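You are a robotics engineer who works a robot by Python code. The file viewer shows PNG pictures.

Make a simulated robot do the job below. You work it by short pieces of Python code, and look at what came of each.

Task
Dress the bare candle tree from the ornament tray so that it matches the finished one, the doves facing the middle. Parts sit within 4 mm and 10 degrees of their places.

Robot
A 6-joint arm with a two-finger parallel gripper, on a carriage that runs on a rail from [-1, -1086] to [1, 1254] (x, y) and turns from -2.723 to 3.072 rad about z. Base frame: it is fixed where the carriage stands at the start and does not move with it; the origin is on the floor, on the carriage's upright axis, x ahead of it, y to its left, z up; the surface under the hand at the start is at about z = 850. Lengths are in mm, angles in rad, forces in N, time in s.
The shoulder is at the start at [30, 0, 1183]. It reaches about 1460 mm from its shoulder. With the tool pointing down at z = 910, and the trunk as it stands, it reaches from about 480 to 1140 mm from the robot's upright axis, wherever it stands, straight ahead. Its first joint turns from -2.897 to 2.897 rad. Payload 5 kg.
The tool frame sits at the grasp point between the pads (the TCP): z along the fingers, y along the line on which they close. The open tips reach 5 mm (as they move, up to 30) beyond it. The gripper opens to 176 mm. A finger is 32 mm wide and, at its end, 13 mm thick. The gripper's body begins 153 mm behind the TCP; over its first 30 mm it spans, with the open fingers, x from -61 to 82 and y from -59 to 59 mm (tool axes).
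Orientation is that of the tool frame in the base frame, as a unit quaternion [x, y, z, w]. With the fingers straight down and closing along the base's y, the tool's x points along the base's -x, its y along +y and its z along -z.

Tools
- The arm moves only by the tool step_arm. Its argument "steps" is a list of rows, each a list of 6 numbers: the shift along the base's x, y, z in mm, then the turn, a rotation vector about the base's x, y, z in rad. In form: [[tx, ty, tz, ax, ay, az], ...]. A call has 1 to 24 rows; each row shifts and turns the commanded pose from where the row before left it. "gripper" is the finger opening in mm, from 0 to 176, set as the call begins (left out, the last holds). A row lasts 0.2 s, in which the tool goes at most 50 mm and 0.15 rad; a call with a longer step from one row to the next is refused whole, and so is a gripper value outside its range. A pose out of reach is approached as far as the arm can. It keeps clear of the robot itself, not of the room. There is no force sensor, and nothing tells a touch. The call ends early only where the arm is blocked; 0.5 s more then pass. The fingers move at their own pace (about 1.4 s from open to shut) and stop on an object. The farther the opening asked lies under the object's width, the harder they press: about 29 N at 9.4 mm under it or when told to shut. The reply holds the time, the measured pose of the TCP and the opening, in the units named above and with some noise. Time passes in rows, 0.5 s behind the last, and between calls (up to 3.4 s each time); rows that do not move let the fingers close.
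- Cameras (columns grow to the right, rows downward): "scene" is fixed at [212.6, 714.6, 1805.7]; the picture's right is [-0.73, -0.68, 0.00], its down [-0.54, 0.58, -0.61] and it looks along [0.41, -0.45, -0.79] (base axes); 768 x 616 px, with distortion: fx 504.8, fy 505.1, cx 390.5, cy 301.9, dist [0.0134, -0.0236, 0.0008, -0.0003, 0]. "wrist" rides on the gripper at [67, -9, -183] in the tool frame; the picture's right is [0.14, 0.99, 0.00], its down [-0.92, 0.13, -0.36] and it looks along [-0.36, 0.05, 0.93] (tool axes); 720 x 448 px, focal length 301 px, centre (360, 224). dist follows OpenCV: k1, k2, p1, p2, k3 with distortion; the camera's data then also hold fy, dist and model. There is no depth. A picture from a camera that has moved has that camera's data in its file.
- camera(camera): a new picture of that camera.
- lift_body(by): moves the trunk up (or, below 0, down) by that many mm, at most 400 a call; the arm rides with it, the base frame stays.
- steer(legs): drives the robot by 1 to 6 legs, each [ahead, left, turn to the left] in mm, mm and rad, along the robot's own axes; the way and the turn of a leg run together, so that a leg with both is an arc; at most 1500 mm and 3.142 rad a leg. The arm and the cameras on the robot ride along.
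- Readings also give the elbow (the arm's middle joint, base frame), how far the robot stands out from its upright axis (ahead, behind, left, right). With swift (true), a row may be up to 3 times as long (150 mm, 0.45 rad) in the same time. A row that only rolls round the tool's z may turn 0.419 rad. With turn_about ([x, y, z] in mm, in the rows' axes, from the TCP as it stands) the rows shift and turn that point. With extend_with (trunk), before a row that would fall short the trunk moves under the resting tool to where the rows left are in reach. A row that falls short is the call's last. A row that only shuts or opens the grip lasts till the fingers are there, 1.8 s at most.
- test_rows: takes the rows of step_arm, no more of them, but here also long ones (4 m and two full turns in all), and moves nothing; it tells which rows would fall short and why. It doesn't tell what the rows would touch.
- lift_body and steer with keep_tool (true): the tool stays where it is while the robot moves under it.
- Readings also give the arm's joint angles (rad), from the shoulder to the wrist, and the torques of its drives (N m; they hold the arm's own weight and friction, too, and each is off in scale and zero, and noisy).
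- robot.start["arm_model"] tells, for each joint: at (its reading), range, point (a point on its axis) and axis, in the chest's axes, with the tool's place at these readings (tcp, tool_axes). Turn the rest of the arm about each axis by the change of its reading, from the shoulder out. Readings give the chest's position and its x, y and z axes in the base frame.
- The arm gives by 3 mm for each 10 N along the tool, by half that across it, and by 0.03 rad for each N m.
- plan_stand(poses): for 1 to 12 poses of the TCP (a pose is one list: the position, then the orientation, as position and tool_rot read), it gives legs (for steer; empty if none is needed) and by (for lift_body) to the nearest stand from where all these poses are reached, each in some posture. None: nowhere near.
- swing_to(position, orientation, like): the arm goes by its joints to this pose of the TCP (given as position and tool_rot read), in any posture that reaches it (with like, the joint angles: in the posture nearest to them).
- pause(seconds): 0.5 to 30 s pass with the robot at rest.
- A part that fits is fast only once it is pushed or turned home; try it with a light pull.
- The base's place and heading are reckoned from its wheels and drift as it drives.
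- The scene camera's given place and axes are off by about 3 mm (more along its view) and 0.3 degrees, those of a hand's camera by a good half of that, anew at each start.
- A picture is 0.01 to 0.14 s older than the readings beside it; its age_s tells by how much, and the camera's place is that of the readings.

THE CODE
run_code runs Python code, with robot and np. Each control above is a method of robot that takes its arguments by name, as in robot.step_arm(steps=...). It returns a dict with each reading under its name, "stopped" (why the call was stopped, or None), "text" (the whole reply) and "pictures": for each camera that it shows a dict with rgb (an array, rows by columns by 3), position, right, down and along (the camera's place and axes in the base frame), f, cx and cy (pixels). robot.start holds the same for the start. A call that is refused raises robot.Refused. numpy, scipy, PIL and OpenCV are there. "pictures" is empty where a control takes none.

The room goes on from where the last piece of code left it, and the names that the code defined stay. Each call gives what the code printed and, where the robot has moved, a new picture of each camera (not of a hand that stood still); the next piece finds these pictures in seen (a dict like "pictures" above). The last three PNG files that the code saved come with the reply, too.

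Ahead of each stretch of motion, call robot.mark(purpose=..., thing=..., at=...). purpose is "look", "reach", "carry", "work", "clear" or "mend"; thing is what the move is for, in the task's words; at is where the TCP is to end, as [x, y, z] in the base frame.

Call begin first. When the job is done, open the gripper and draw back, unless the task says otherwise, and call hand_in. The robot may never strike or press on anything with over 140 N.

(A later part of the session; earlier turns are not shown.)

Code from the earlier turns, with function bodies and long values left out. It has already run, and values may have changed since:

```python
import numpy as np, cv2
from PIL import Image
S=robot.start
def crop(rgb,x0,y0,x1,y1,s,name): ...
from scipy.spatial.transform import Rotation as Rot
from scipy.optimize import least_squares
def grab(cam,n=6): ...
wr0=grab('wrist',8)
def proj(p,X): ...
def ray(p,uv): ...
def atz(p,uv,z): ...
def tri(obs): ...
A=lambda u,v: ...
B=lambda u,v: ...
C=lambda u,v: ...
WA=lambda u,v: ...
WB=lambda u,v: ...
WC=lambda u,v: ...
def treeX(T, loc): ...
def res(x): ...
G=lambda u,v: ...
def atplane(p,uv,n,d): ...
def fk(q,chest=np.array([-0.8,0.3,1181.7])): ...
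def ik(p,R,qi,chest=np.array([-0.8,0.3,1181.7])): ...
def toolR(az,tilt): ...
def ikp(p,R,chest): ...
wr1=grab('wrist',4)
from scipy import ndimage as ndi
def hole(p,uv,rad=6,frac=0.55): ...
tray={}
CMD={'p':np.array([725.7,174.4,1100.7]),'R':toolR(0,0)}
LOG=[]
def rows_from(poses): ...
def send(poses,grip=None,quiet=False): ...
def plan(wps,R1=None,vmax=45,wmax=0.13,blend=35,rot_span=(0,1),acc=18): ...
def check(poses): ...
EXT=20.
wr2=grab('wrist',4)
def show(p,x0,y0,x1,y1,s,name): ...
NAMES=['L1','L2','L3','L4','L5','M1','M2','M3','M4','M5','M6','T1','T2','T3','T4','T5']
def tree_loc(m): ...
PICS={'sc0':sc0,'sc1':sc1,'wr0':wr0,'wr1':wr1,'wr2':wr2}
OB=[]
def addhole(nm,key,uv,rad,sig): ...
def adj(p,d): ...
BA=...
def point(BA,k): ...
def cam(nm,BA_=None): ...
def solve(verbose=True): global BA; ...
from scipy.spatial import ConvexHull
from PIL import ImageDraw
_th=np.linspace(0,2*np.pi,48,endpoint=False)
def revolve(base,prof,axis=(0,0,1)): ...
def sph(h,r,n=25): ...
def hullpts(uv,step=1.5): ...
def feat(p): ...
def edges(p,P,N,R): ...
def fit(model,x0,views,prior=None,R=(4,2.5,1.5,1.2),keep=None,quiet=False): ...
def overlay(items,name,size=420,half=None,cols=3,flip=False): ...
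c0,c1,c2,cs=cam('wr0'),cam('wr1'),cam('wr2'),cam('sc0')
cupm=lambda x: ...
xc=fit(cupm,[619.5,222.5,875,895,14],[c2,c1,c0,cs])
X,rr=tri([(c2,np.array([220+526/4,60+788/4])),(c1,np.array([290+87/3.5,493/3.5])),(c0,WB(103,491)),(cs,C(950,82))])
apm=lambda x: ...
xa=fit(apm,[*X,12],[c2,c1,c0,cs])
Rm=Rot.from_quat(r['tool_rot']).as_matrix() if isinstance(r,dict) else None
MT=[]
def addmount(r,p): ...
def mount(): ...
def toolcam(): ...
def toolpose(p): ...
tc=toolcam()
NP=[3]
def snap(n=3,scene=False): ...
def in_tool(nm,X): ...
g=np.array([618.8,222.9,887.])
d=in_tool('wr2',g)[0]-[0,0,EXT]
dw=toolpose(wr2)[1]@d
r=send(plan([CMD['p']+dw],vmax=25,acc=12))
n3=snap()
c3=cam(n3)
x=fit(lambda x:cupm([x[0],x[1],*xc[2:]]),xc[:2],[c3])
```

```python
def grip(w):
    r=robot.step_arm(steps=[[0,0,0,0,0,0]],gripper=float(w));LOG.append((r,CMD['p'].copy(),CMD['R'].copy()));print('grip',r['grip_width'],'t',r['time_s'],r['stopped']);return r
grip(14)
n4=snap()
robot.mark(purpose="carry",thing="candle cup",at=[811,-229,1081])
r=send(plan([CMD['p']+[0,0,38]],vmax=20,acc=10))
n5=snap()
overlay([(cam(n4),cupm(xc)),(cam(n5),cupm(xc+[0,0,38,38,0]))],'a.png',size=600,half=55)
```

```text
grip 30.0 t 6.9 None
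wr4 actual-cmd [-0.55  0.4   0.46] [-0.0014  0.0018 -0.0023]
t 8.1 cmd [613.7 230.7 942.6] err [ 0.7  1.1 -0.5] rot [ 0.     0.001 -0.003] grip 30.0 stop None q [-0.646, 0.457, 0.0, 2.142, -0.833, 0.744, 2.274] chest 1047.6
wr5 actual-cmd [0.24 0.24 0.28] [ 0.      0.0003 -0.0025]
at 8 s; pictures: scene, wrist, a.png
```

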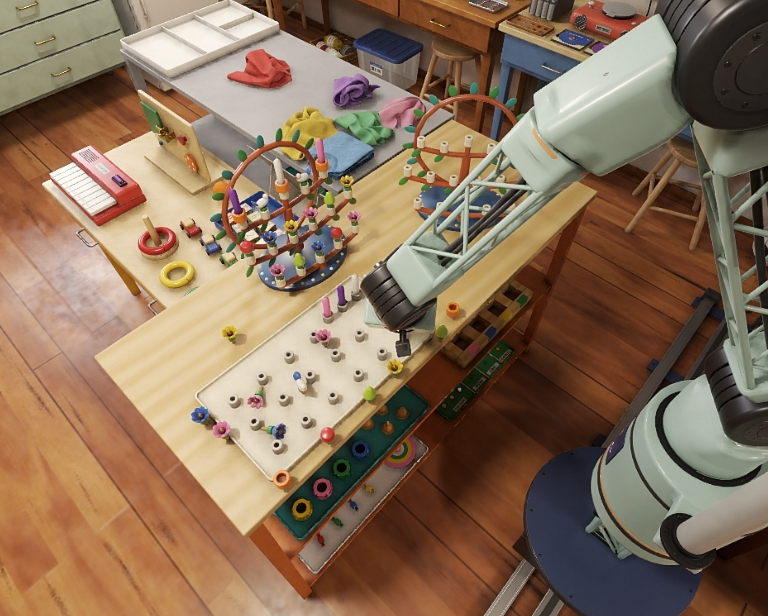

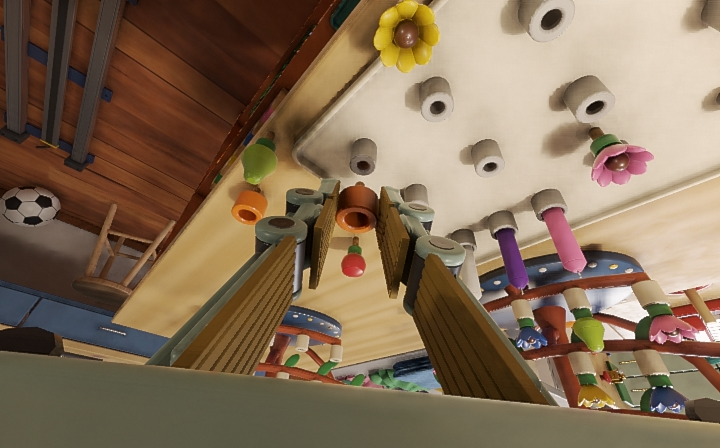

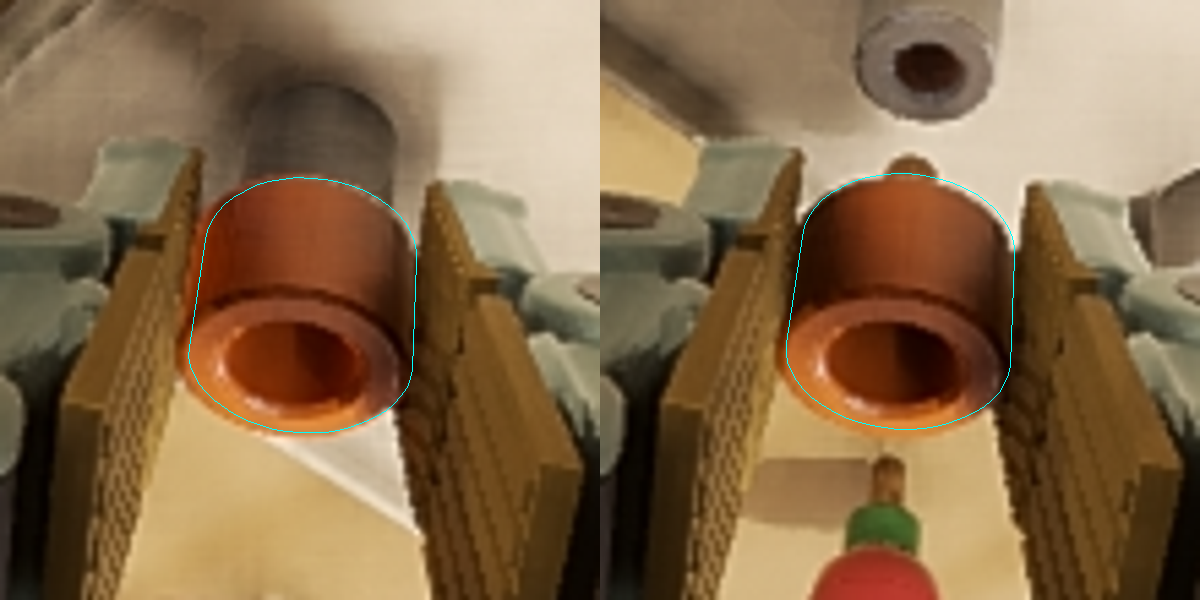

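```python
def autoholes(nm,keys,rad=5,sig=0.35,maxd=3.5,quiet=True):
    c=cam(nm);n=0
    for k in keys:
        X=point(BA,k);dep=(X-c['position'])@c['along']
        if dep<50: continue
        uv=proj(c,X)[0];ring=proj(c,revolve(X,[(0,4.75)]));area=ConvexHull(ring).volume
        h=hole(PICS[nm],uv,max(3,min(8,np.sqrt(area/np.pi)*1.1)))
        if h is None: continue
        ok=np.linalg.norm(h[0]-uv)<maxd and 0.6<h[1]/area<1.35 and area>25
        if not quiet: print(k,(h[0]-uv).round(2),round(h[1]/area,2),round(area),ok)
        if ok: OB.append((nm,k,h[0],sig));n+=1
    return n
TK=[('tray',)+k for k in tray]+[('tray',0,0)]
for nm in [n3,n5]: autoholes(nm,[k for k in TK if k!=('tray',0,0) or nm==n5],quiet=False)
solve();
AZ=np.degrees(BA['T'][2]);RT=toolR(AZ,30)
h=point(BA,'T3');print(h)
pre=h+[0,0,42]-EXT*RT[:,2]
ps=plan([CMD['p']+[25,-55,60],pre+[-30,38,4],pre],RT);check(ps)
r=send(ps);n6=snap()
show(PICS[n6],260,90,460,290,5,'a.png')
```

```text
('tray', 0, 1) [-0.22  1.15] 1.1 172 True
('tray', 0, 2) [-0.63  1.51] 1.09 390 True
('tray', 1, 0) [7.38 6.31] 1.64 58 False
('tray', 1, 1) [-0.16  1.03] 1.02 100 True
('tray', 1, 2) [-0.41  1.25] 1.04 195 True
('tray', 2, 2) [-3.14 -2.2 ] 2.69 111 False
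('tray', 0, 1) [-0.03  1.5 ] 1.08 148 True
('tray', 1, 0) [0.84 1.84] 0.42 56 False
('tray', 1, 1) [-0.06  1.39] 1.05 91 True
('tray', 1, 2) [-0.22  1.62] 1.06 165 True
('tray', 2, 2) [-4.45 -7.26] 2.43 100 False
('tray', 0, 0) [0.16 1.68] 1.18 83 True
sc [0.3299 0.2136 1.3496 0.0047 0.0059 0.0016] +- [2.0949 1.9852 2.5432 0.0017 0.0018 0.0021]
wr [-0.3732 -0.6956  0.3204  0.0029  0.0031 -0.0002] +- [0.9724 1.2123 1.3985 0.0014 0.0013 0.0021]
tray [619.4296 222.2886  -0.0127  70.1932  72.1864 875.8706] +- [0.7186 0.9733 0.0023 0.1581 0.1523 1.6449]
T [ 753.6615 -158.7329   -0.8937] +- [1.2814 1.4812 0.0034]
m [  60.5396   60.5372   60.1912   50.4723  100.7289  911.0427  915.0069  927.6488  966.1403  973.8698  990.0451 1052.4193 1031.2693 1043.4061] +- [0.1882 0.1729 0.2632 0.7193 1.4497 2.0193 1.9815 1.9731 2.0287 1.9954 2.0342 2.1642 2.2266 2.2197]
sc0 30 rms 0.07 max 0.28 []
wr0 23 rms 0.08 max 0.23 [ 0.0157  0.1902 -0.1819 -0.0003 -0.0002 -0.0001]
wr1 18 rms 0.07 max 0.15 [-0.1348 -0.3341  0.3901  0.0004  0.0002 -0.0002]
wr2 3 rms 0.2 max 0.34 [ 0.1034  0.5166 -0.0638 -0.0005  0.0002  0.0002]
wr3 4 rms 0.07 max 0.1 [ 0.0653 -0.0323 -0.0337  0.0001  0.      0.    ]
wr5 4 rms 0.14 max 0.36 [-0.0667 -0.3243 -0.0615  0.0004 -0.0001  0.    ]
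[ 816.7703 -237.2414 1052.4193]
rows 15 max dq [0.07 0.04 0.   0.05 0.04 0.02 0.1 ] min q5 0.64 q6 1.19 2.27 end [ 0.15  0.37  0.    1.83 -0.61  0.64  1.19]
t 11.6 cmd [ 810.5 -229.4 1111.7] err [ 1.1 -0.6  0.5] rot [-0.005  0.    -0.008] grip 30.0 stop None q [0.145, 0.368, 0.0, 1.826, -0.616, 0.642, 1.197] chest 1047.6
wr6 actual-cmd [ 0.07 -0.13  0.82] [-0.0029  0.0011 -0.0044]
at 12 s; pictures: scene, wrist, a.png
```

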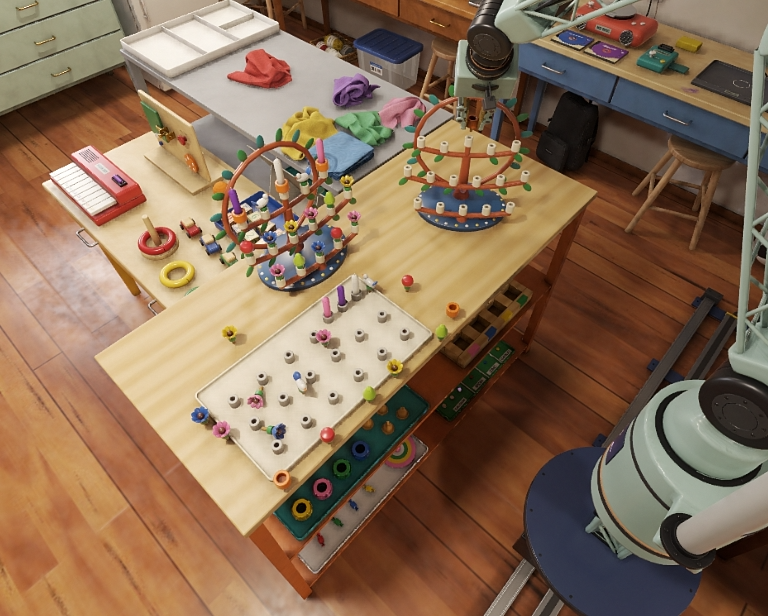

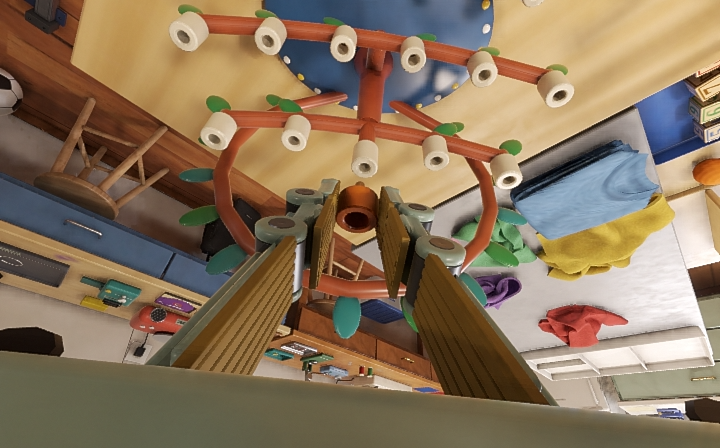

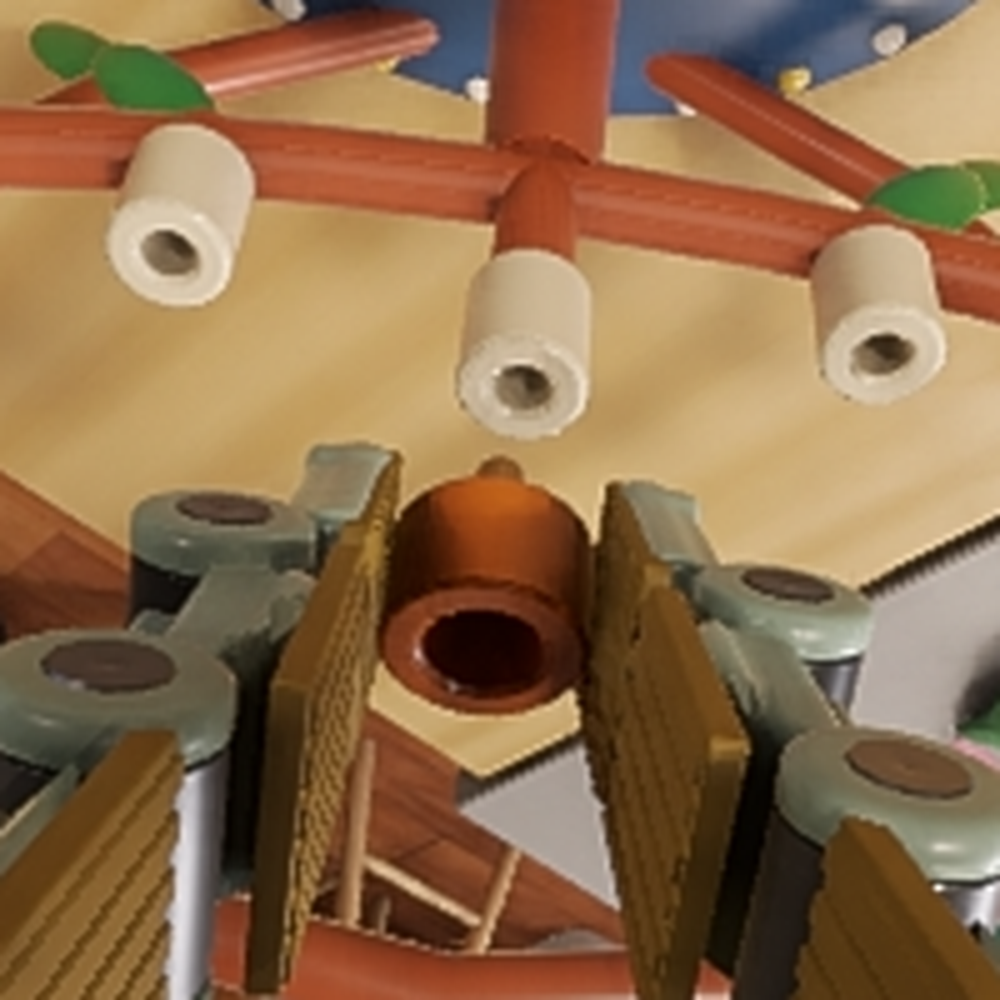

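```python
autoholes(n6,NAMES,quiet=False);solve();
c6=cam(n6);tp,tR=toolpose(adj(PICS[n6],BA['pp'][n6]))
# cup in hand: from the grasp picture
gc=np.array([618.9,222.5,886.8]);print('in tool at grasp',in_tool(n4,gc),in_tool(n4,point(BA,('tray',0,0))+[0,0,11]))
def cupfull(x):
    c=tp+tR@x[:3];return [revolve(c,[(-10.5,14.0),(-9.8,14.7),(9.8,14.7),(10.5,14.0)]),revolve(c,[(-10,3.6),(-10.5-x[3]+2,3.6),(-10.5-x[3],2.3)])]
x=fit(cupfull,[0,0,21,16],[c6],prior=[1,1,0.5,3],keep=lambda vi,si,P,N:(np.abs(N[:,1])>0.45)|(si==1))
print('cup centre world',tp+tR@x[:3],'hole',point(BA,'T3'))
sock=lambda k:[revolve(point(BA,k),[(0,9.3),(-1,10),(-20,10)]),revolve(point(BA,k),[(0,4.75)])]
overlay([(c6,cupfull(x)+sock('T3')),(c6,sock('T2')),(c6,sock('T4')),(c6,sock('M3'))],'a.png',size=600,cols=2)
```

```text
M1 [ 1.95 -3.27] 0.94 104 False
M2 [ 1.66 -3.49] 0.95 101 False
M3 [ 1.54 -3.87] 1.02 102 False
M4 [ 1.   -3.81] 0.95 105 False
M5 [ 0.46 -3.99] 0.94 112 False
M6 [-0.1  -4.43] 0.91 124 False
T1 [ 2.51 -2.49] 0.96 77 False
T2 [ 1.77 -2.65] 0.89 78 True
T3 [ 1.32 -2.83] 0.83 85 True
T4 [ 0.46 -2.96] 0.84 83 True
T5 [-0.65 -3.17] 0.93 89 True
sc [0.1217 0.1669 4.0808 0.0049 0.0058 0.0018] +- [1.8927 1.9084 2.2208 0.0016 0.0016 0.001 ]
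wr [-0.0156 -0.4507  1.1277  0.0029  0.0032  0.0001] +- [0.9505 1.1467 1.3663 0.0013 0.001  0.0011]
tray [619.8858 222.4907  -0.0129  70.0128  71.9987 876.2447] +- [0.6464 0.9602 0.0011 0.1317 0.1249 1.6322]
T [ 753.486  -157.0179   -0.8936] +- [0.8201 1.1947 0.002 ]
m [  60.3392   60.3211   59.9261   50.0338   99.2038  911.9869  915.897   928.4551  967.0753  974.7362  990.8417 1053.5647 1032.4722 1044.5173] +- [0.1651 0.1408 0.2291 0.6173 0.9773 1.8513 1.8346 1.8477 1.7926 1.7982 1.8295 1.7788 1.8073 1.8093]
sc0 30 rms 0.08 max 0.29 []
wr0 23 rms 0.09 max 0.2 [-0.0701 -0.0304  0.1676 -0.0001 -0.0004  0.    ]
wr1 18 rms 0.07 max 0.15 [-0.2065 -0.428   0.3491  0.0005 -0.     -0.0002]
wr2 3 rms 0.23 max 0.42 [ 0.1756  0.4795 -0.1341 -0.0004  0.0004  0.0002]
wr3 4 rms 0.08 max 0.18 [ 0.1703  0.0132 -0.2173  0.0001  0.0002  0.0001]
wr5 4 rms 0.14 max 0.33 [-0.0003 -0.3308 -0.1788  0.0005  0.0001  0.    ]
wr6 4 rms 0.1 max 0.14 [-0.0688  0.2888  0.0589 -0.0004 -0.     -0.0001]
in tool at grasp [[ 0.15   -0.6022 20.7966]] [[-0.5796  0.1905 20.7024]]
fit [-1.49 -1.12 24.58 16.92] median res 0.09 n 72
cup centre world [ 818.3004 -241.1902 1092.2951] hole [ 815.6445 -234.3336 1053.5647]
at 12 s; pictures: a.png
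```

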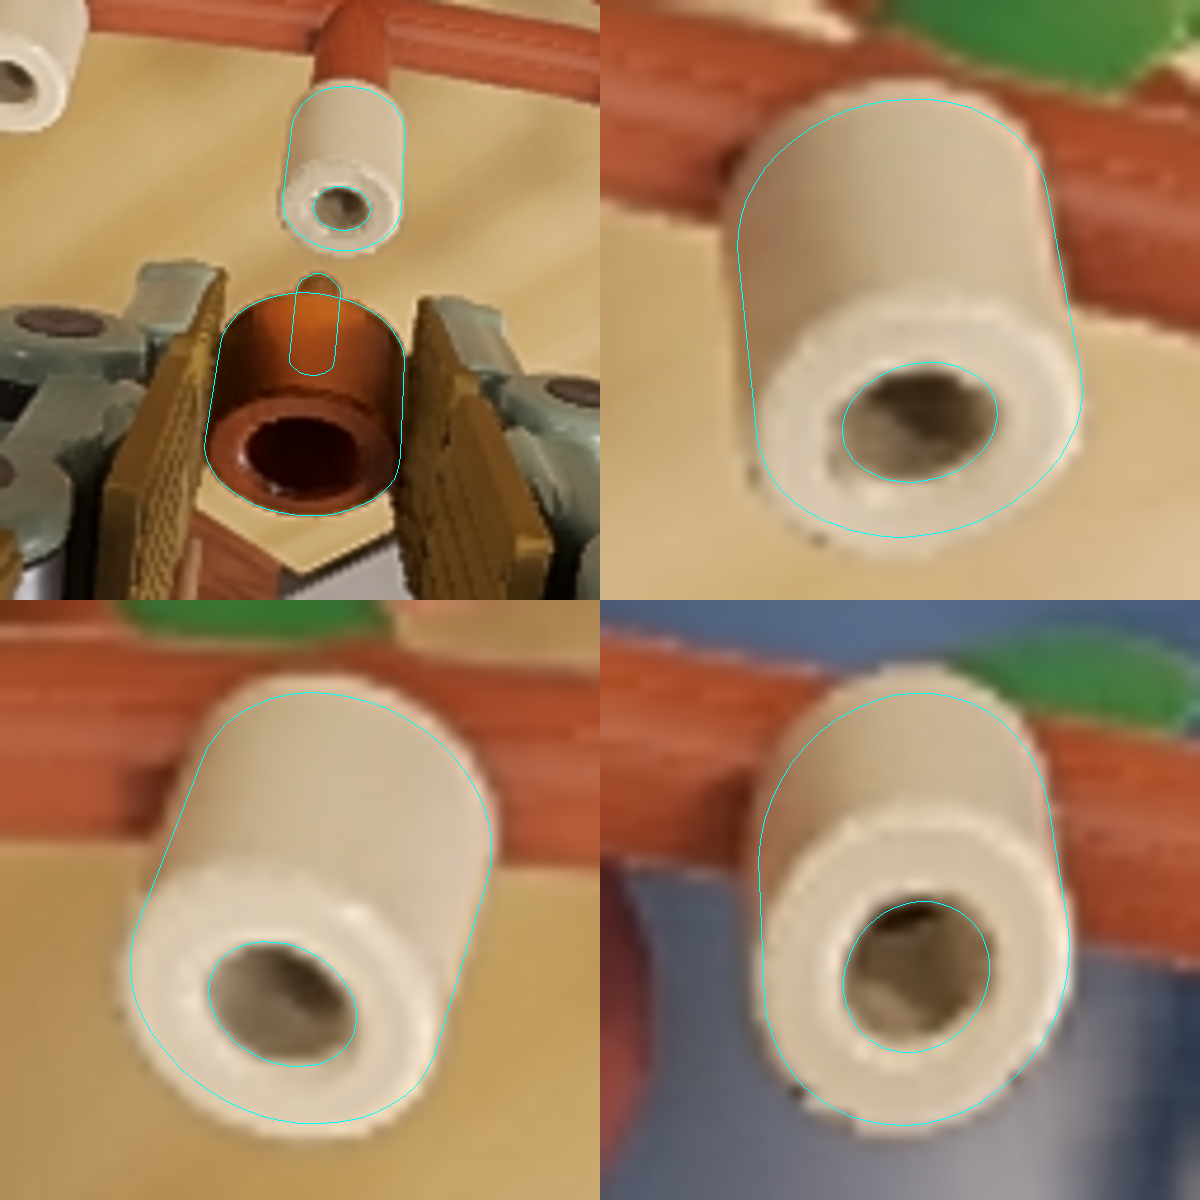

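```python
autoholes(n6,NAMES[5:12],quiet=False);solve();
print(np.array([m[0] for m in MT]).round(2),mount()[0])
_t,_M=mount();MOUNT=(_t.copy(),_M.copy());mount=lambda:MOUNT
def yoff():
    tc=toolcam();return np.mean([atplane(tc,uv,[0,0,1],30)[1] for uv in [(325.6,178.4),(395.4,189.2),(388.6,227.5),(321.8,219)]])
print('yoff',yoff(),[atplane(toolcam(),uv,[0,0,1],30) for uv in [(325.6,178.4),(395.4,189.2),(388.6,227.5),(321.8,219)]])
def hand(nm): return toolpose(adj(PICS[nm],BA['pp'].get(nm,np.zeros(6))))
xc=fit(cupm,xc,[cam(n) for n in ['wr0','wr1','wr2',n3,'sc0']])
seat=in_tool(n3,[xc[0],xc[1],(xc[2]+xc[3])/2])[0];print('seat',seat,in_tool(n4,point(BA,('tray',0,0))))
c6=cam(n6);tp,tR=hand(n6)
def cupfull(x):
    c=tp+tR@x[:3];r=x[4];return [revolve(c,[(-10.2,r-.7),(-9.5,r),(9.5,r),(10.2,r-.7)]),revolve(c,[(-10,3.6),(-10.2-x[3]+2,3.6),(-10.2-x[3],2.3)])]
x=fit(cupfull,[*seat,16,14.4],[c6],prior=[1,1,0.02,3,1],keep=lambda vi,si,P,N:(np.abs(N[:,1])>0.45)|(si==1))
print('cup centre world',tp+tR@x[:3],'hole',point(BA,'T3'))
```

```text
M1 [-0.62 -0.38] 0.91 107 True
M2 [-0.26 -0.55] 0.92 104 True
M3 [ 0.39 -1.39] 0.77 105 True
M4 [ 0.28 -0.83] 0.8 109 True
M5 [ 0.24 -0.73] 0.9 116 True
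M6 [ 0.37 -0.98] 0.88 128 True
T1 [-0.21  0.06] 0.91 80 True
sc [0.3696 0.1978 4.6293 0.005  0.0054 0.002 ] +- [1.8178 1.8619 2.1814 0.0016 0.0015 0.001 ]
wr [ 0.0399 -0.3123  1.2298  0.0028  0.0036  0.0003] +- [0.9392 1.1397 1.3605 0.0013 0.001  0.001 ]
tray [620.0327 222.5931  -0.013   69.973   71.9557 876.4997] +- [0.6392 0.9564 0.0011 0.1283 0.1209 1.6252]
T [ 753.5611 -156.6799   -0.8948] +- [0.7645 1.0889 0.0015]
m [  60.2855   60.1605   60.0374   50.0474  100.1094  912.0651  916.0088  928.6247  966.9416  974.8407  990.8174 1052.9871 1032.0148 1044.1533] +- [0.1558 0.1249 0.2062 0.5632 0.7863 1.783  1.7678 1.7828 1.7016 1.7112 1.7058 1.7409 1.7718 1.757 ]
sc0 30 rms 0.08 max 0.29 []
wr0 23 rms 0.08 max 0.22 [-0.0998 -0.0728  0.2535 -0.     -0.0005 -0.0001]
wr1 18 rms 0.07 max 0.14 [-0.23   -0.4882  0.3805  0.0006 -0.0001 -0.0003]
wr2 3 rms 0.24 max 0.45 [ 0.206   0.476  -0.1539 -0.0004  0.0004  0.0002]
wr3 4 rms 0.1 max 0.22 [ 0.2221  0.0352 -0.2711  0.0001  0.0002  0.0001]
wr5 4 rms 0.14 max 0.32 [ 0.0289 -0.3257 -0.2136  0.0005  0.0001  0.    ]
wr6 11 rms 0.19 max 0.69 [-0.121   0.3689  0.0584 -0.0006  0.0001 -0.    ]
[[  66.58   -7.97 -183.67]
 [  68.3    -8.48 -182.7 ]
 [  67.68   -7.67 -183.97]
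 [  66.66  -11.17 -183.41]
 [  66.59  -11.31 -183.48]
 [  66.33  -10.58 -184.02]
 [  67.24  -10.82 -184.64]] [  67.0542   -9.7117 -183.697 ]
yoff -0.9732273334159167 [array([ 16.7808, -26.4909,  30.    ]), array([15.8234, 24.3206, 30.    ]), array([-14.2971,  24.585 ,  30.    ]), array([-14.3679, -26.3075,  30.    ])]
fit [619.33 222.95 878.47 898.25  14.22] median res 0.2 n 311
seat [-0.4976 -0.1178 19.6309] [[ 4.7939  0.396  30.0067]]
fit [-0.04 -1.19 19.63 16.48 14.38] median res 0.11 n 74
cup centre world [ 815.9589 -238.3837 1095.9452] hole [ 816.1962 -234.7744 1052.9871]
at 12 s; pictures: none, as the robot has not moved
```

```python
cc=tp+tR@x[:3];h=point(BA,'T3');d=h-cc;p0=CMD['p'].copy();R=CMD['R']
CUP=x.copy()
ps=[(p0+[d[0]*a,d[1]*a,-z],R) for a,z in [(0.5,3),(1,9),(1,14),(1,18),(1,21.5)]]
r=send(ps);n7=snap()
tp,tR=hand(n7);print('cup',tp+tR@x[:3],'hole',h)
overlay([(cam(n7),cupfull(x)+sock('T3'))],'a.png',size=700,half=50)
```

```text
t 13.1 cmd [ 810.7 -225.8 1090.2] err [-0.6  0.2  0.7] rot [-0.     0.003 -0.005] grip 30.0 stop None q [0.14, 0.386, 0.0, 1.848, -0.639, 0.613, 1.234] chest 1047.6
wr7 actual-cmd [0.07 1.46 0.58] [ 0.001   0.004  -0.0034]
cup [ 815.9592 -232.8079 1073.8137] hole [ 816.1962 -234.7744 1052.9871]
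at 13 s; pictures: scene, wrist, a.png
```

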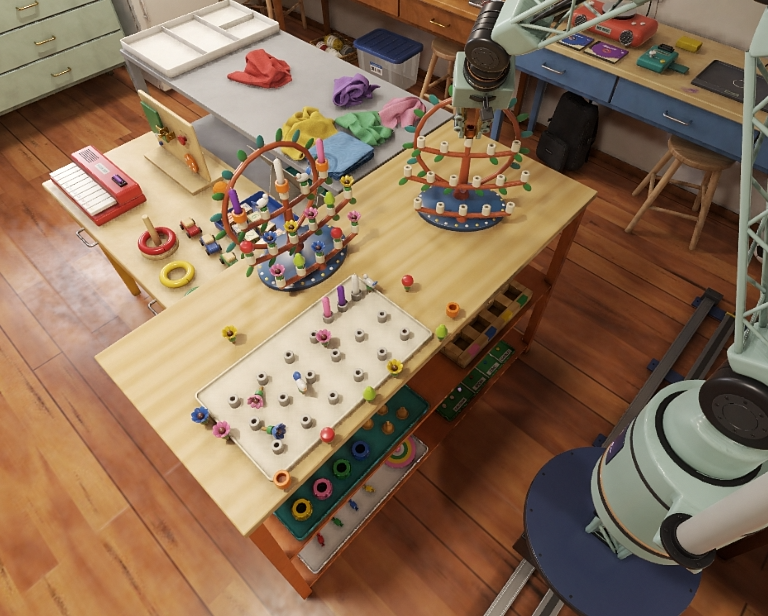

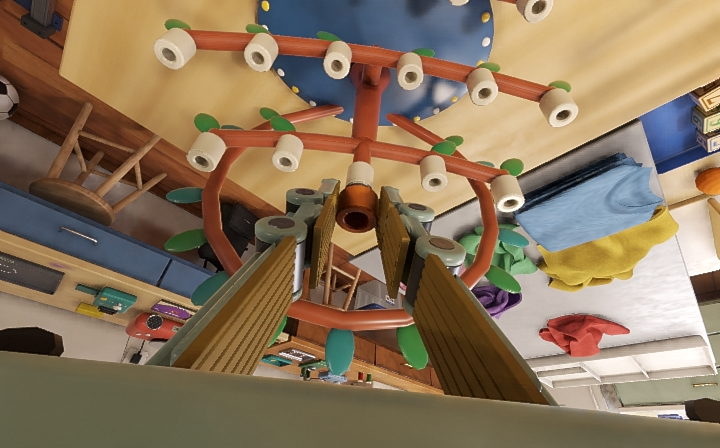

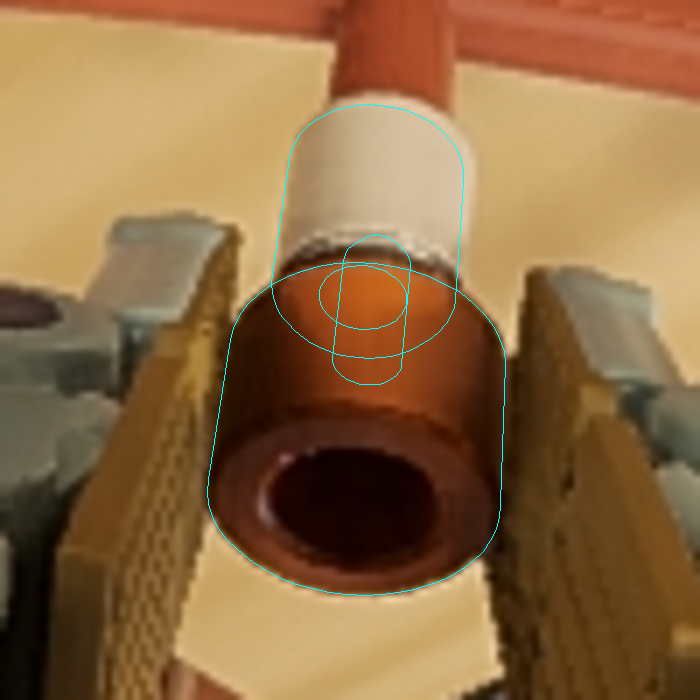

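```python
autoholes(n7,[k for k in NAMES if k!='T3'],quiet=False);solve();
for n in [n6,n7]:
    tp,tR=hand(n);print(n,'cup',tp+tR@x[:3]-point(BA,'T3'),'actual-cmd',tp-PICS[n]['cmd'][0],Rot.from_matrix(tR@PICS[n]['cmd'][1].T).as_rotvec())
print([ (l[0]['joint torques']) for l in LOG[-3:]])
```

```text
M1 [1.48 0.13] 0.89 111 True
M2 [1.45 0.02] 0.9 109 True
M3 [ 1.65 -0.24] 0.91 110 True
M4 [ 1.44 -0.12] 0.81 114 True
M5 [ 1.14 -0.21] 0.9 122 True
M6 [ 1.27 -0.05] 0.91 135 True
T1 [1.94 0.26] 0.95 81 True
T2 [1.7  0.04] 0.85 82 True
T4 [1.4  0.33] 0.89 88 True
T5 [1.36 0.43] 0.96 95 True
sc [ 0.8022 -0.053   4.4489  0.0049  0.0049  0.0013] +- [1.7954 1.8327 2.0768 0.0016 0.0014 0.0009]
wr [-0.0741 -0.1968  1.1573  0.0027  0.0041 -0.0001] +- [0.9314 1.1316 1.3423 0.0013 0.001  0.0009]
tray [620.122  222.5815  -0.0122  69.982   71.9686 876.634 ] +- [0.6318 0.9522 0.001  0.1208 0.1128 1.6177]
T [ 753.854  -156.3272   -0.8941] +- [0.7326 1.0613 0.0013]
m [  60.2564   60.1187   59.9846   49.9585   99.9359  912.4321  916.3587  928.9765  967.2956  975.2425  991.2332 1053.3952 1032.5067 1044.7081] +- [0.1535 0.1181 0.2005 0.557  0.7671 1.7614 1.7466 1.762  1.6741 1.6803 1.67   1.7103 1.729  1.7128]
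sc0 30 rms 0.09 max 0.29 []
wr0 23 rms 0.08 max 0.21 [-0.1134 -0.0774  0.2765 -0.     -0.0005 -0.0002]
wr1 18 rms 0.07 max 0.14 [-0.2196 -0.4731  0.3804  0.0006 -0.0002 -0.0004]
wr2 3 rms 0.24 max 0.45 [ 0.233   0.4897 -0.1614 -0.0004  0.0005  0.0002]
wr3 4 rms 0.1 max 0.23 [ 0.2544  0.0488 -0.2755  0.0001  0.0003  0.0001]
wr5 4 rms 0.14 max 0.32 [ 0.0576 -0.3116 -0.2202  0.0005  0.0001  0.    ]
wr6 11 rms 0.18 max 0.64 [ 0.226   0.4332 -0.0743 -0.0005  0.0005  0.0001]
wr7 10 rms 0.15 max 0.26 [-0.5141 -0.0734  0.1304 -0.     -0.0004  0.    ]
wr6 cup [-0.2051 -3.7706 42.6465] actual-cmd [ 0.5242 -0.066   1.2581] [-0.003   0.0004 -0.004 ]
wr7 cup [-0.8619  0.9576 20.3273] actual-cmd [-0.3088  0.9871  0.4903] [ 0.0008  0.0041 -0.0038]
[[-7.08, -36.08, 0.66, -18.74, -0.92, 1.49, -0.84], [-7.72, -38.35, 0.97, -29.24, -0.79, -0.88, -0.73], [-5.79, -39.56, 1.32, -26.63, -1.25, -0.92, -0.33]]
at 13 s; pictures: none, as the robot has not moved
```

```python
def relpose(nm,keys=NAMES,excl=(),quiet=True):
    """pose correction of one picture from the empty sockets, tree held fixed"""
    n0=len(OB);autoholes(nm,[k for k in keys if k not in excl and k not in FILLED],quiet=quiet);os_=OB[n0:]
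    if not os_: print('no holes');return
    X=np.array([point(BA,o[1]) for o in os_]);U=np.array([o[2] for o in os_]);base=adj(PICS[nm],BA['wr'])
    r=least_squares(lambda d:np.r_[((proj(adj(base,d),X)-U)/0.3).ravel(),d/[.4,.4,.4,.0008,.0008,.0008]],np.zeros(6),x_scale=[1,1,1,.002,.002,.002],loss='soft_l1',f_scale=2)
    BA['pp'][nm]=r.x;tp,tR=hand(nm)
    print(nm,'holes',len(os_),'rms',(np.sqrt(np.mean(r.fun[:-6]**2))*.3).round(2),'true-cmd',(tp-PICS[nm]['cmd'][0]).round(2),Rot.from_matrix(tR@PICS[nm]['cmd'][1].T).as_rotvec().round(4))
FILLED={'T3'}
robot.mark(purpose="work",thing="candle cup",at=list((CMD['p']+[0.6,-0.7,-12.5]).round(0)))
p0=CMD['p'].copy()
r=send([(p0+[0.6,-0.7,-z],CMD['R']) for z in (4,8,11,12.5)]);n8=snap();relpose(n8)
tp,tR=hand(n8);print('cup',tp+tR@x[:3]-point(BA,'T3'),r['joint torques'])
overlay([(cam(n8),cupfull(x)+sock('T3'))],'a.png',size=700,half=50)
```

```text
t 14.0 cmd [ 811.3 -226.5 1077.7] err [-1.1  0.5  4.6] rot [ 0.002  0.002 -0.003] grip 30.0 stop None q [0.141, 0.393, 0.0, 1.855, -0.653, 0.599, 1.248] chest 1047.7
wr8 actual-cmd [-0.66  1.07  4.34] [-0.0001  0.0046 -0.0039]
wr8 holes 10 rms 0.25 true-cmd [-0.7   1.3   4.68] [ 0.0001  0.0044 -0.0035]
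cup [-0.6543  0.5608 12.0257] [-7.19, -31.49, 0.75, -23.11, -0.16, -1.09, -0.72]
at 14 s; pictures: scene, wrist, a.png
```

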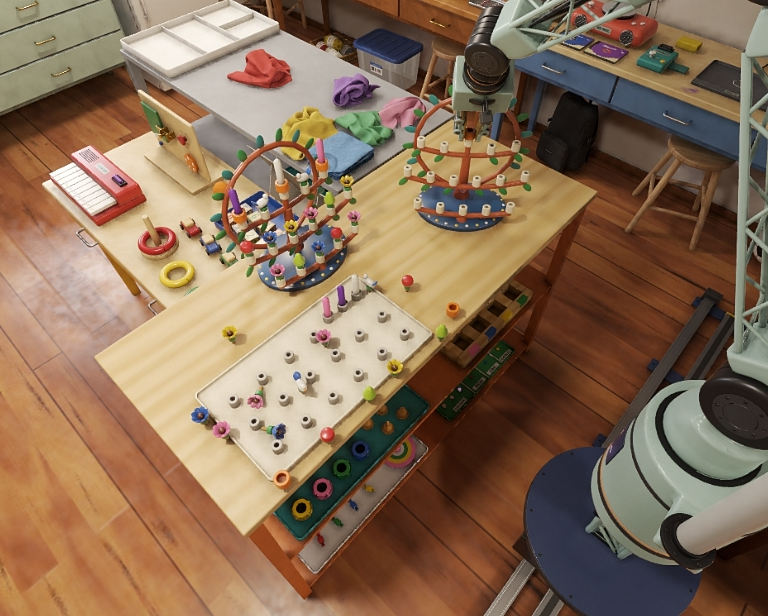

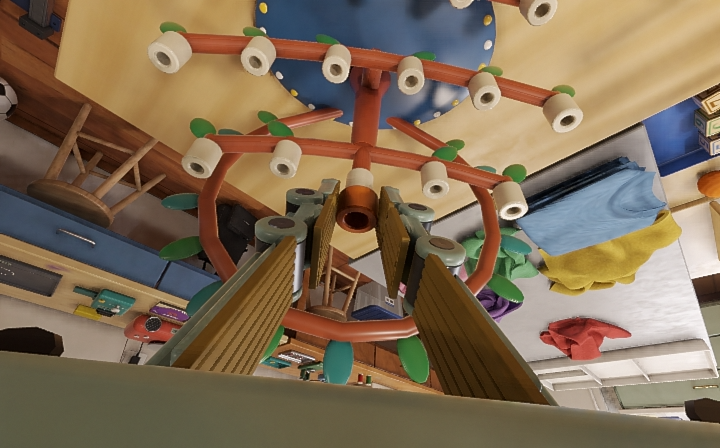

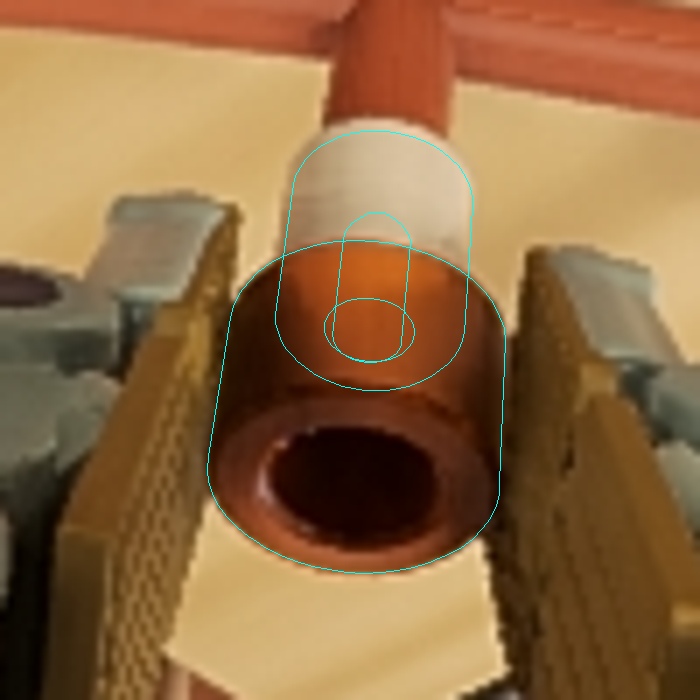

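```python
p0=CMD['p'].copy()
r=send([(p0+[0,0,z],CMD['R']) for z in (3.5,6.7)]);n9=snap();relpose(n9)
tp,tR=hand(n9);print('cup',tp+tR@x[:3]-point(BA,'T3'),r['joint torques'])
overlay([(cam(n9),cupfull(x)+sock('T3'))],'a.png',size=700,half=50)
```

```text
t 14.7 cmd [ 811.3 -226.5 1084.4] err [ 0.4  0.3 -0.8] rot [ 0.005  0.006 -0.001] grip 30.0 stop None q [0.143, 0.393, 0.0, 1.85, -0.637, 0.607, 1.232] chest 1047.5
wr9 actual-cmd [0.31 1.3  0.02] [ 0.0042  0.008  -0.0021]
wr9 holes 10 rms 0.16 true-cmd [-0.61  0.95 -0.14] [ 0.0045  0.0082 -0.0029]
cup [-0.628   0.2892 13.8495] [-6.04, -39.39, -0.1, -29.47, -1.34, -1.83, -0.52]
at 15 s; pictures: scene, wrist, a.png
```

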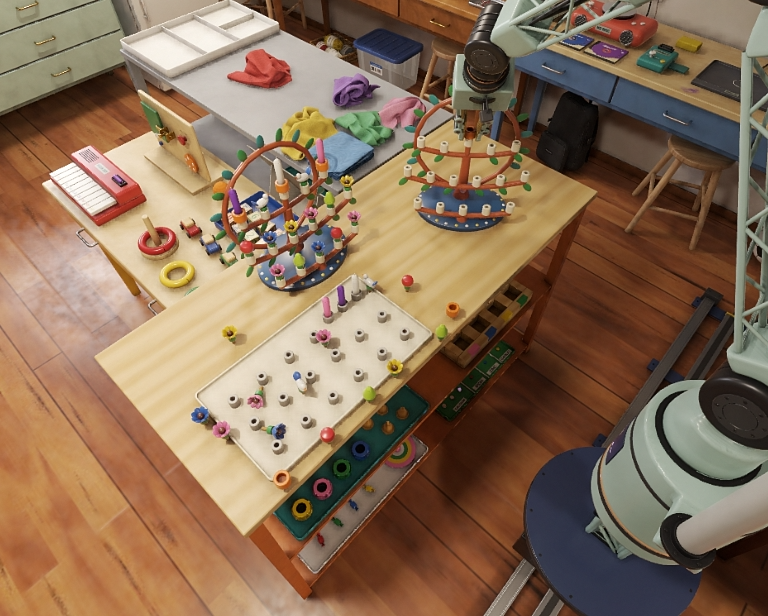

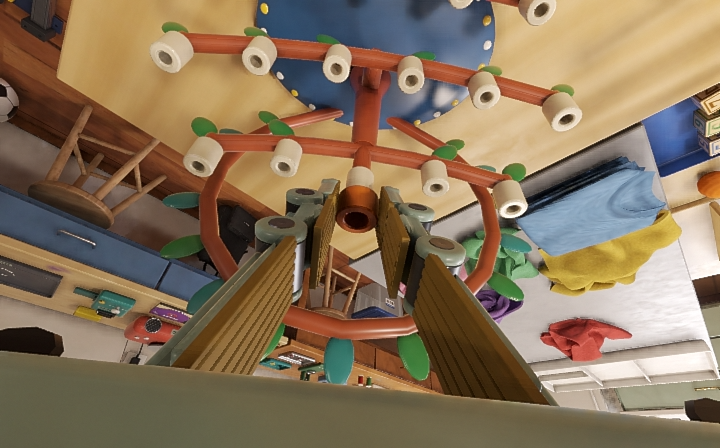

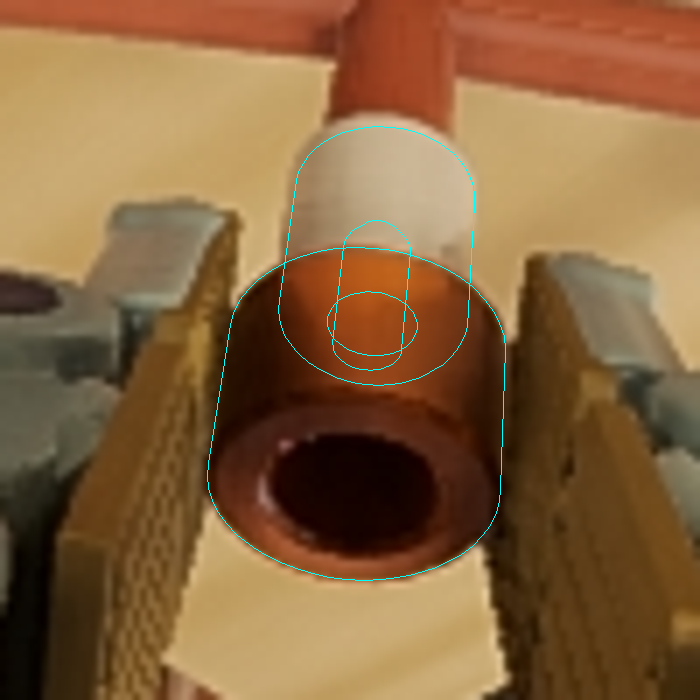

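```python
c0,cs=cam('wr0'),cam('sc0')
out=[];FT={}
for k,(a,b) in {'T5':(A(792,255),WA(290,812)),'T3':(A(548,375),WA(770,890)),'T1':(A(293,560),WA(1240,912))}.items():
    X,_=tri([(cs,a),(c0,b)])
    m=lambda x:cupm([x[0],x[1],x[2]-9.9,x[2]+9.9,14.22])
    xx=fit(m,[X[0],X[1],X[2]-10],[c0,cs],R=(2.5,2,1.5,1.2));FT[k]=xx
    print(k,xx,'above hole plane',xx[2]-point(BA,k)[2]);out+=[(c0,m(xx)+[revolve([xx[0],xx[1],point(BA,k)[2]],[(0,10.3),(-21,10.3)])]),(cs,m(xx)+[revolve([xx[0],xx[1],point(BA,k)[2]],[(0,10.3),(-21,10.3)])])]
overlay(out,'a.png',cols=2,size=420)
for k,(a,b) in {'L4':(A(879,677),WA(615,265)),'M1':(A(340,762),WA(1340,648))}.items():
    X,_=tri([(cs,a),(c0,b)]);xx=fit(lambda x:apm([*x,13.5]),X,[c0,cs]+([cam('wr1')] if k=='L4' else []));FT[k]=xx;print(k,xx,'above',xx[2]-point(BA,k)[2])
xa=fit(apm,xa,[cam(n) for n in ['wr0','wr1','wr2',n3,n5,'sc0']])
show(PICS[n3],470,270,720,410,6,'b.png')
show(PICS[n3],320,240,385,320,12,'c.png')
```

```text
fit [1004.3    93.35 1055.58] median res 0.33 n 77
T5 [1004.3015   93.3528 1055.5781] above hole plane 10.86992922768718
fit [1003.67  212.93 1064.87] median res 0.2 n 78
T3 [1003.6714  212.9344 1064.8662] above hole plane 11.470957815784004
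fit [1003.92  333.1  1055.52] median res 0.16 n 79
T1 [1003.9221  333.1048 1055.5223] above hole plane 10.814155811846149
fit [903.7  153.68 940.7 ] median res 0.18 n 97
L4 [903.7024 153.6848 940.6999] above 24.341214875305468
fit [ 954.42  363.18 1015.38] median res 0.18 n 62
M1 [ 954.4204  363.176  1015.3804] above 24.14724527052124
fit [705.84 116.81 888.52  13.51] median res 0.24 n 254
at 15 s; pictures: a.png, b.png, c.png
```

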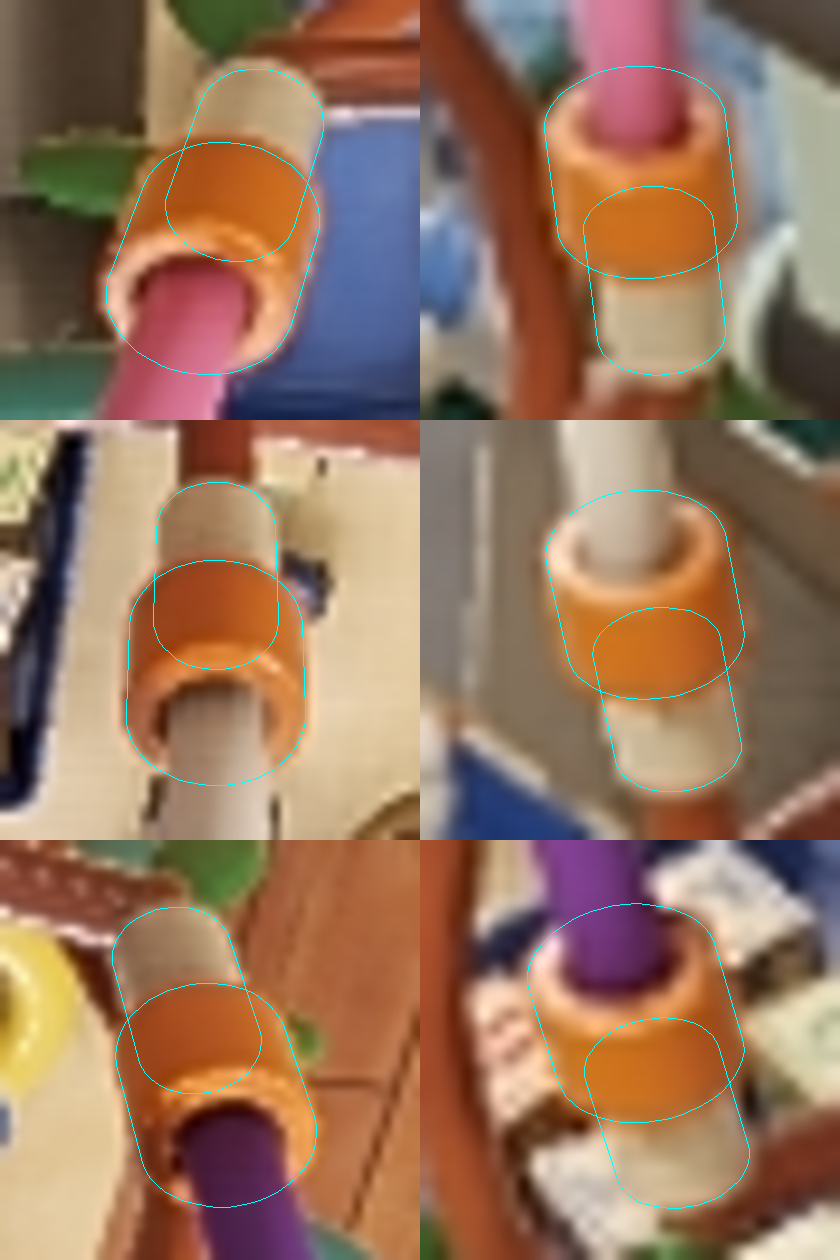

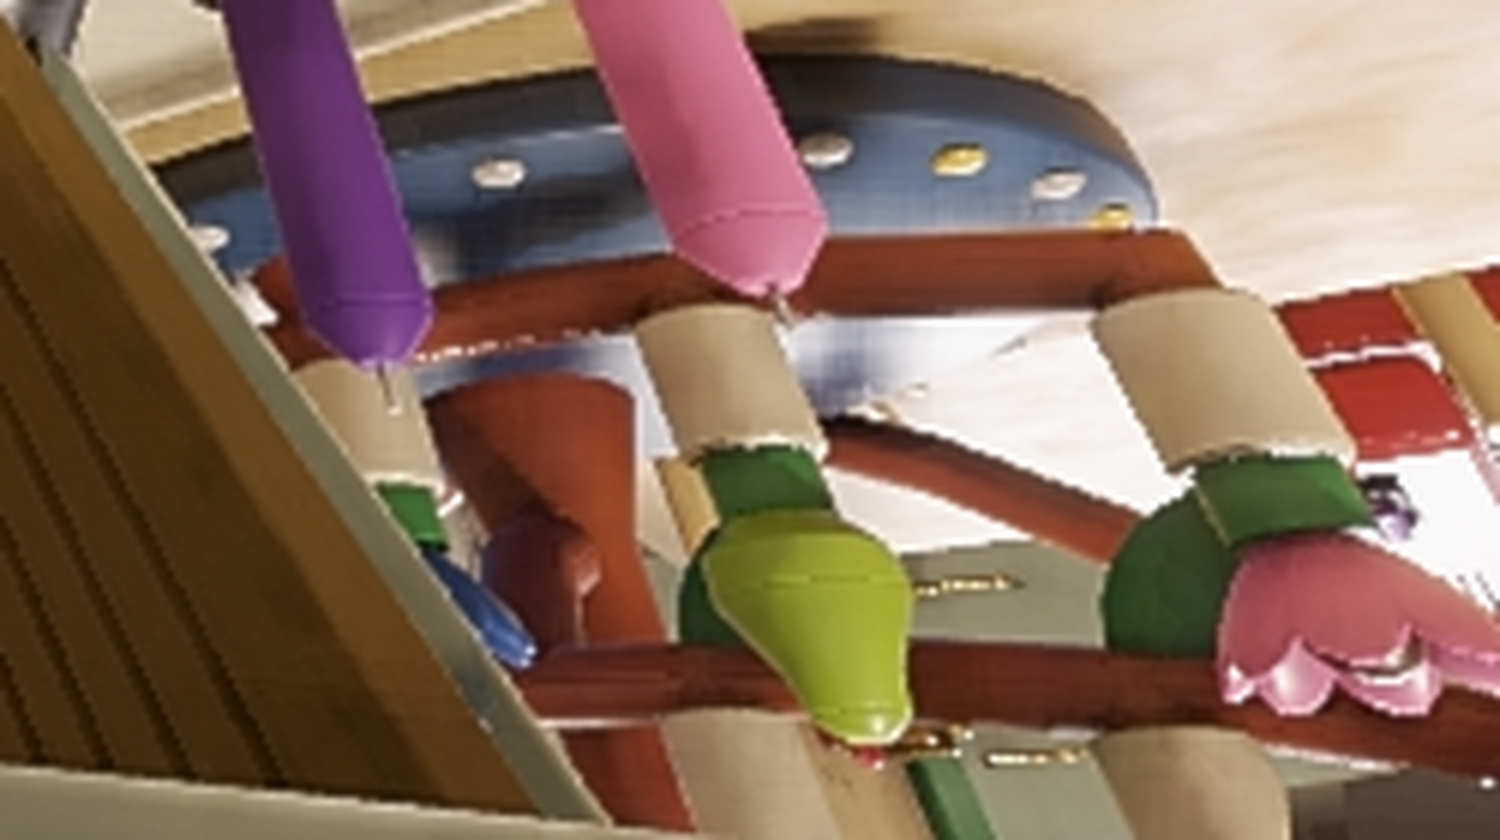

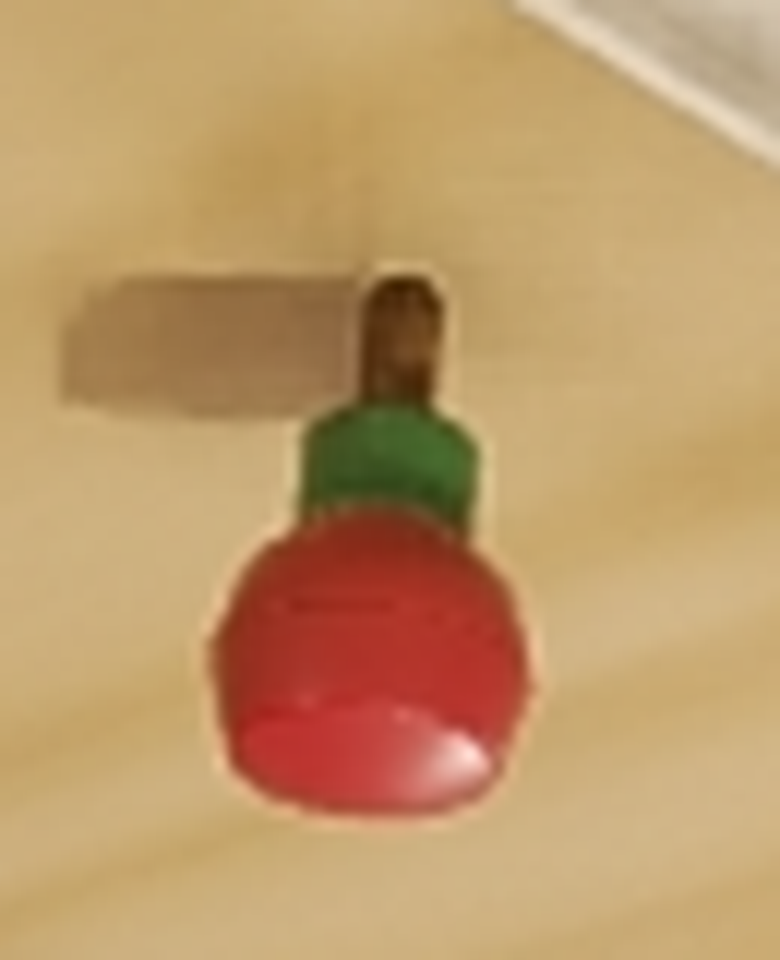

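```python
p0=CMD['p'].copy()
r=send([(p0+[0.4*(z<10),-0.3*(z<10),z],CMD['R']) for z in (7,15,17,11,4,-2,-6,-9,-10)]);n10=snap();relpose(n10)
tp,tR=hand(n10);print('cup',tp+tR@x[:3]-point(BA,'T3'),r['joint torques'])
x2=fit(cupfull,x,[cam(n10)],prior=[1,1,0.02,0.01,0.01],keep=lambda vi,si,P,N:(np.abs(N[:,1])>0.45)&(si==0));print(x,x2)
overlay([(cam(n10),cupfull(x)+sock('T3'))],'a.png',size=700,half=50)
```

```text
t 16.7 cmd [ 811.7 -226.8 1074.4] err [-0.3  2.1  7.8] rot [-0.001  0.002 -0.002] grip 30.0 stop None q [0.14, 0.394, 0.0, 1.857, -0.658, 0.599, 1.253] chest 1047.9
wr10 actual-cmd [0.15 3.09 7.08] [-0.0003  0.0035 -0.0015]
wr10 holes 10 rms 0.2 true-cmd [-1.11  1.53  7.92] [-0.0008  0.0034 -0.0025]
cup [-0.6356  0.476  11.9782] [-5.71, -26.03, 0.28, -17.81, -0.13, -1.3, -0.58]
fit [-0.16 -1.13 19.63 16.48 14.38] median res 0.09 n 66
[-0.0434 -1.1908 19.6309 16.4779 14.38  ] [-0.1634 -1.1314 19.6307 16.4779 14.3804]
at 17 s; pictures: scene, wrist, a.png
```

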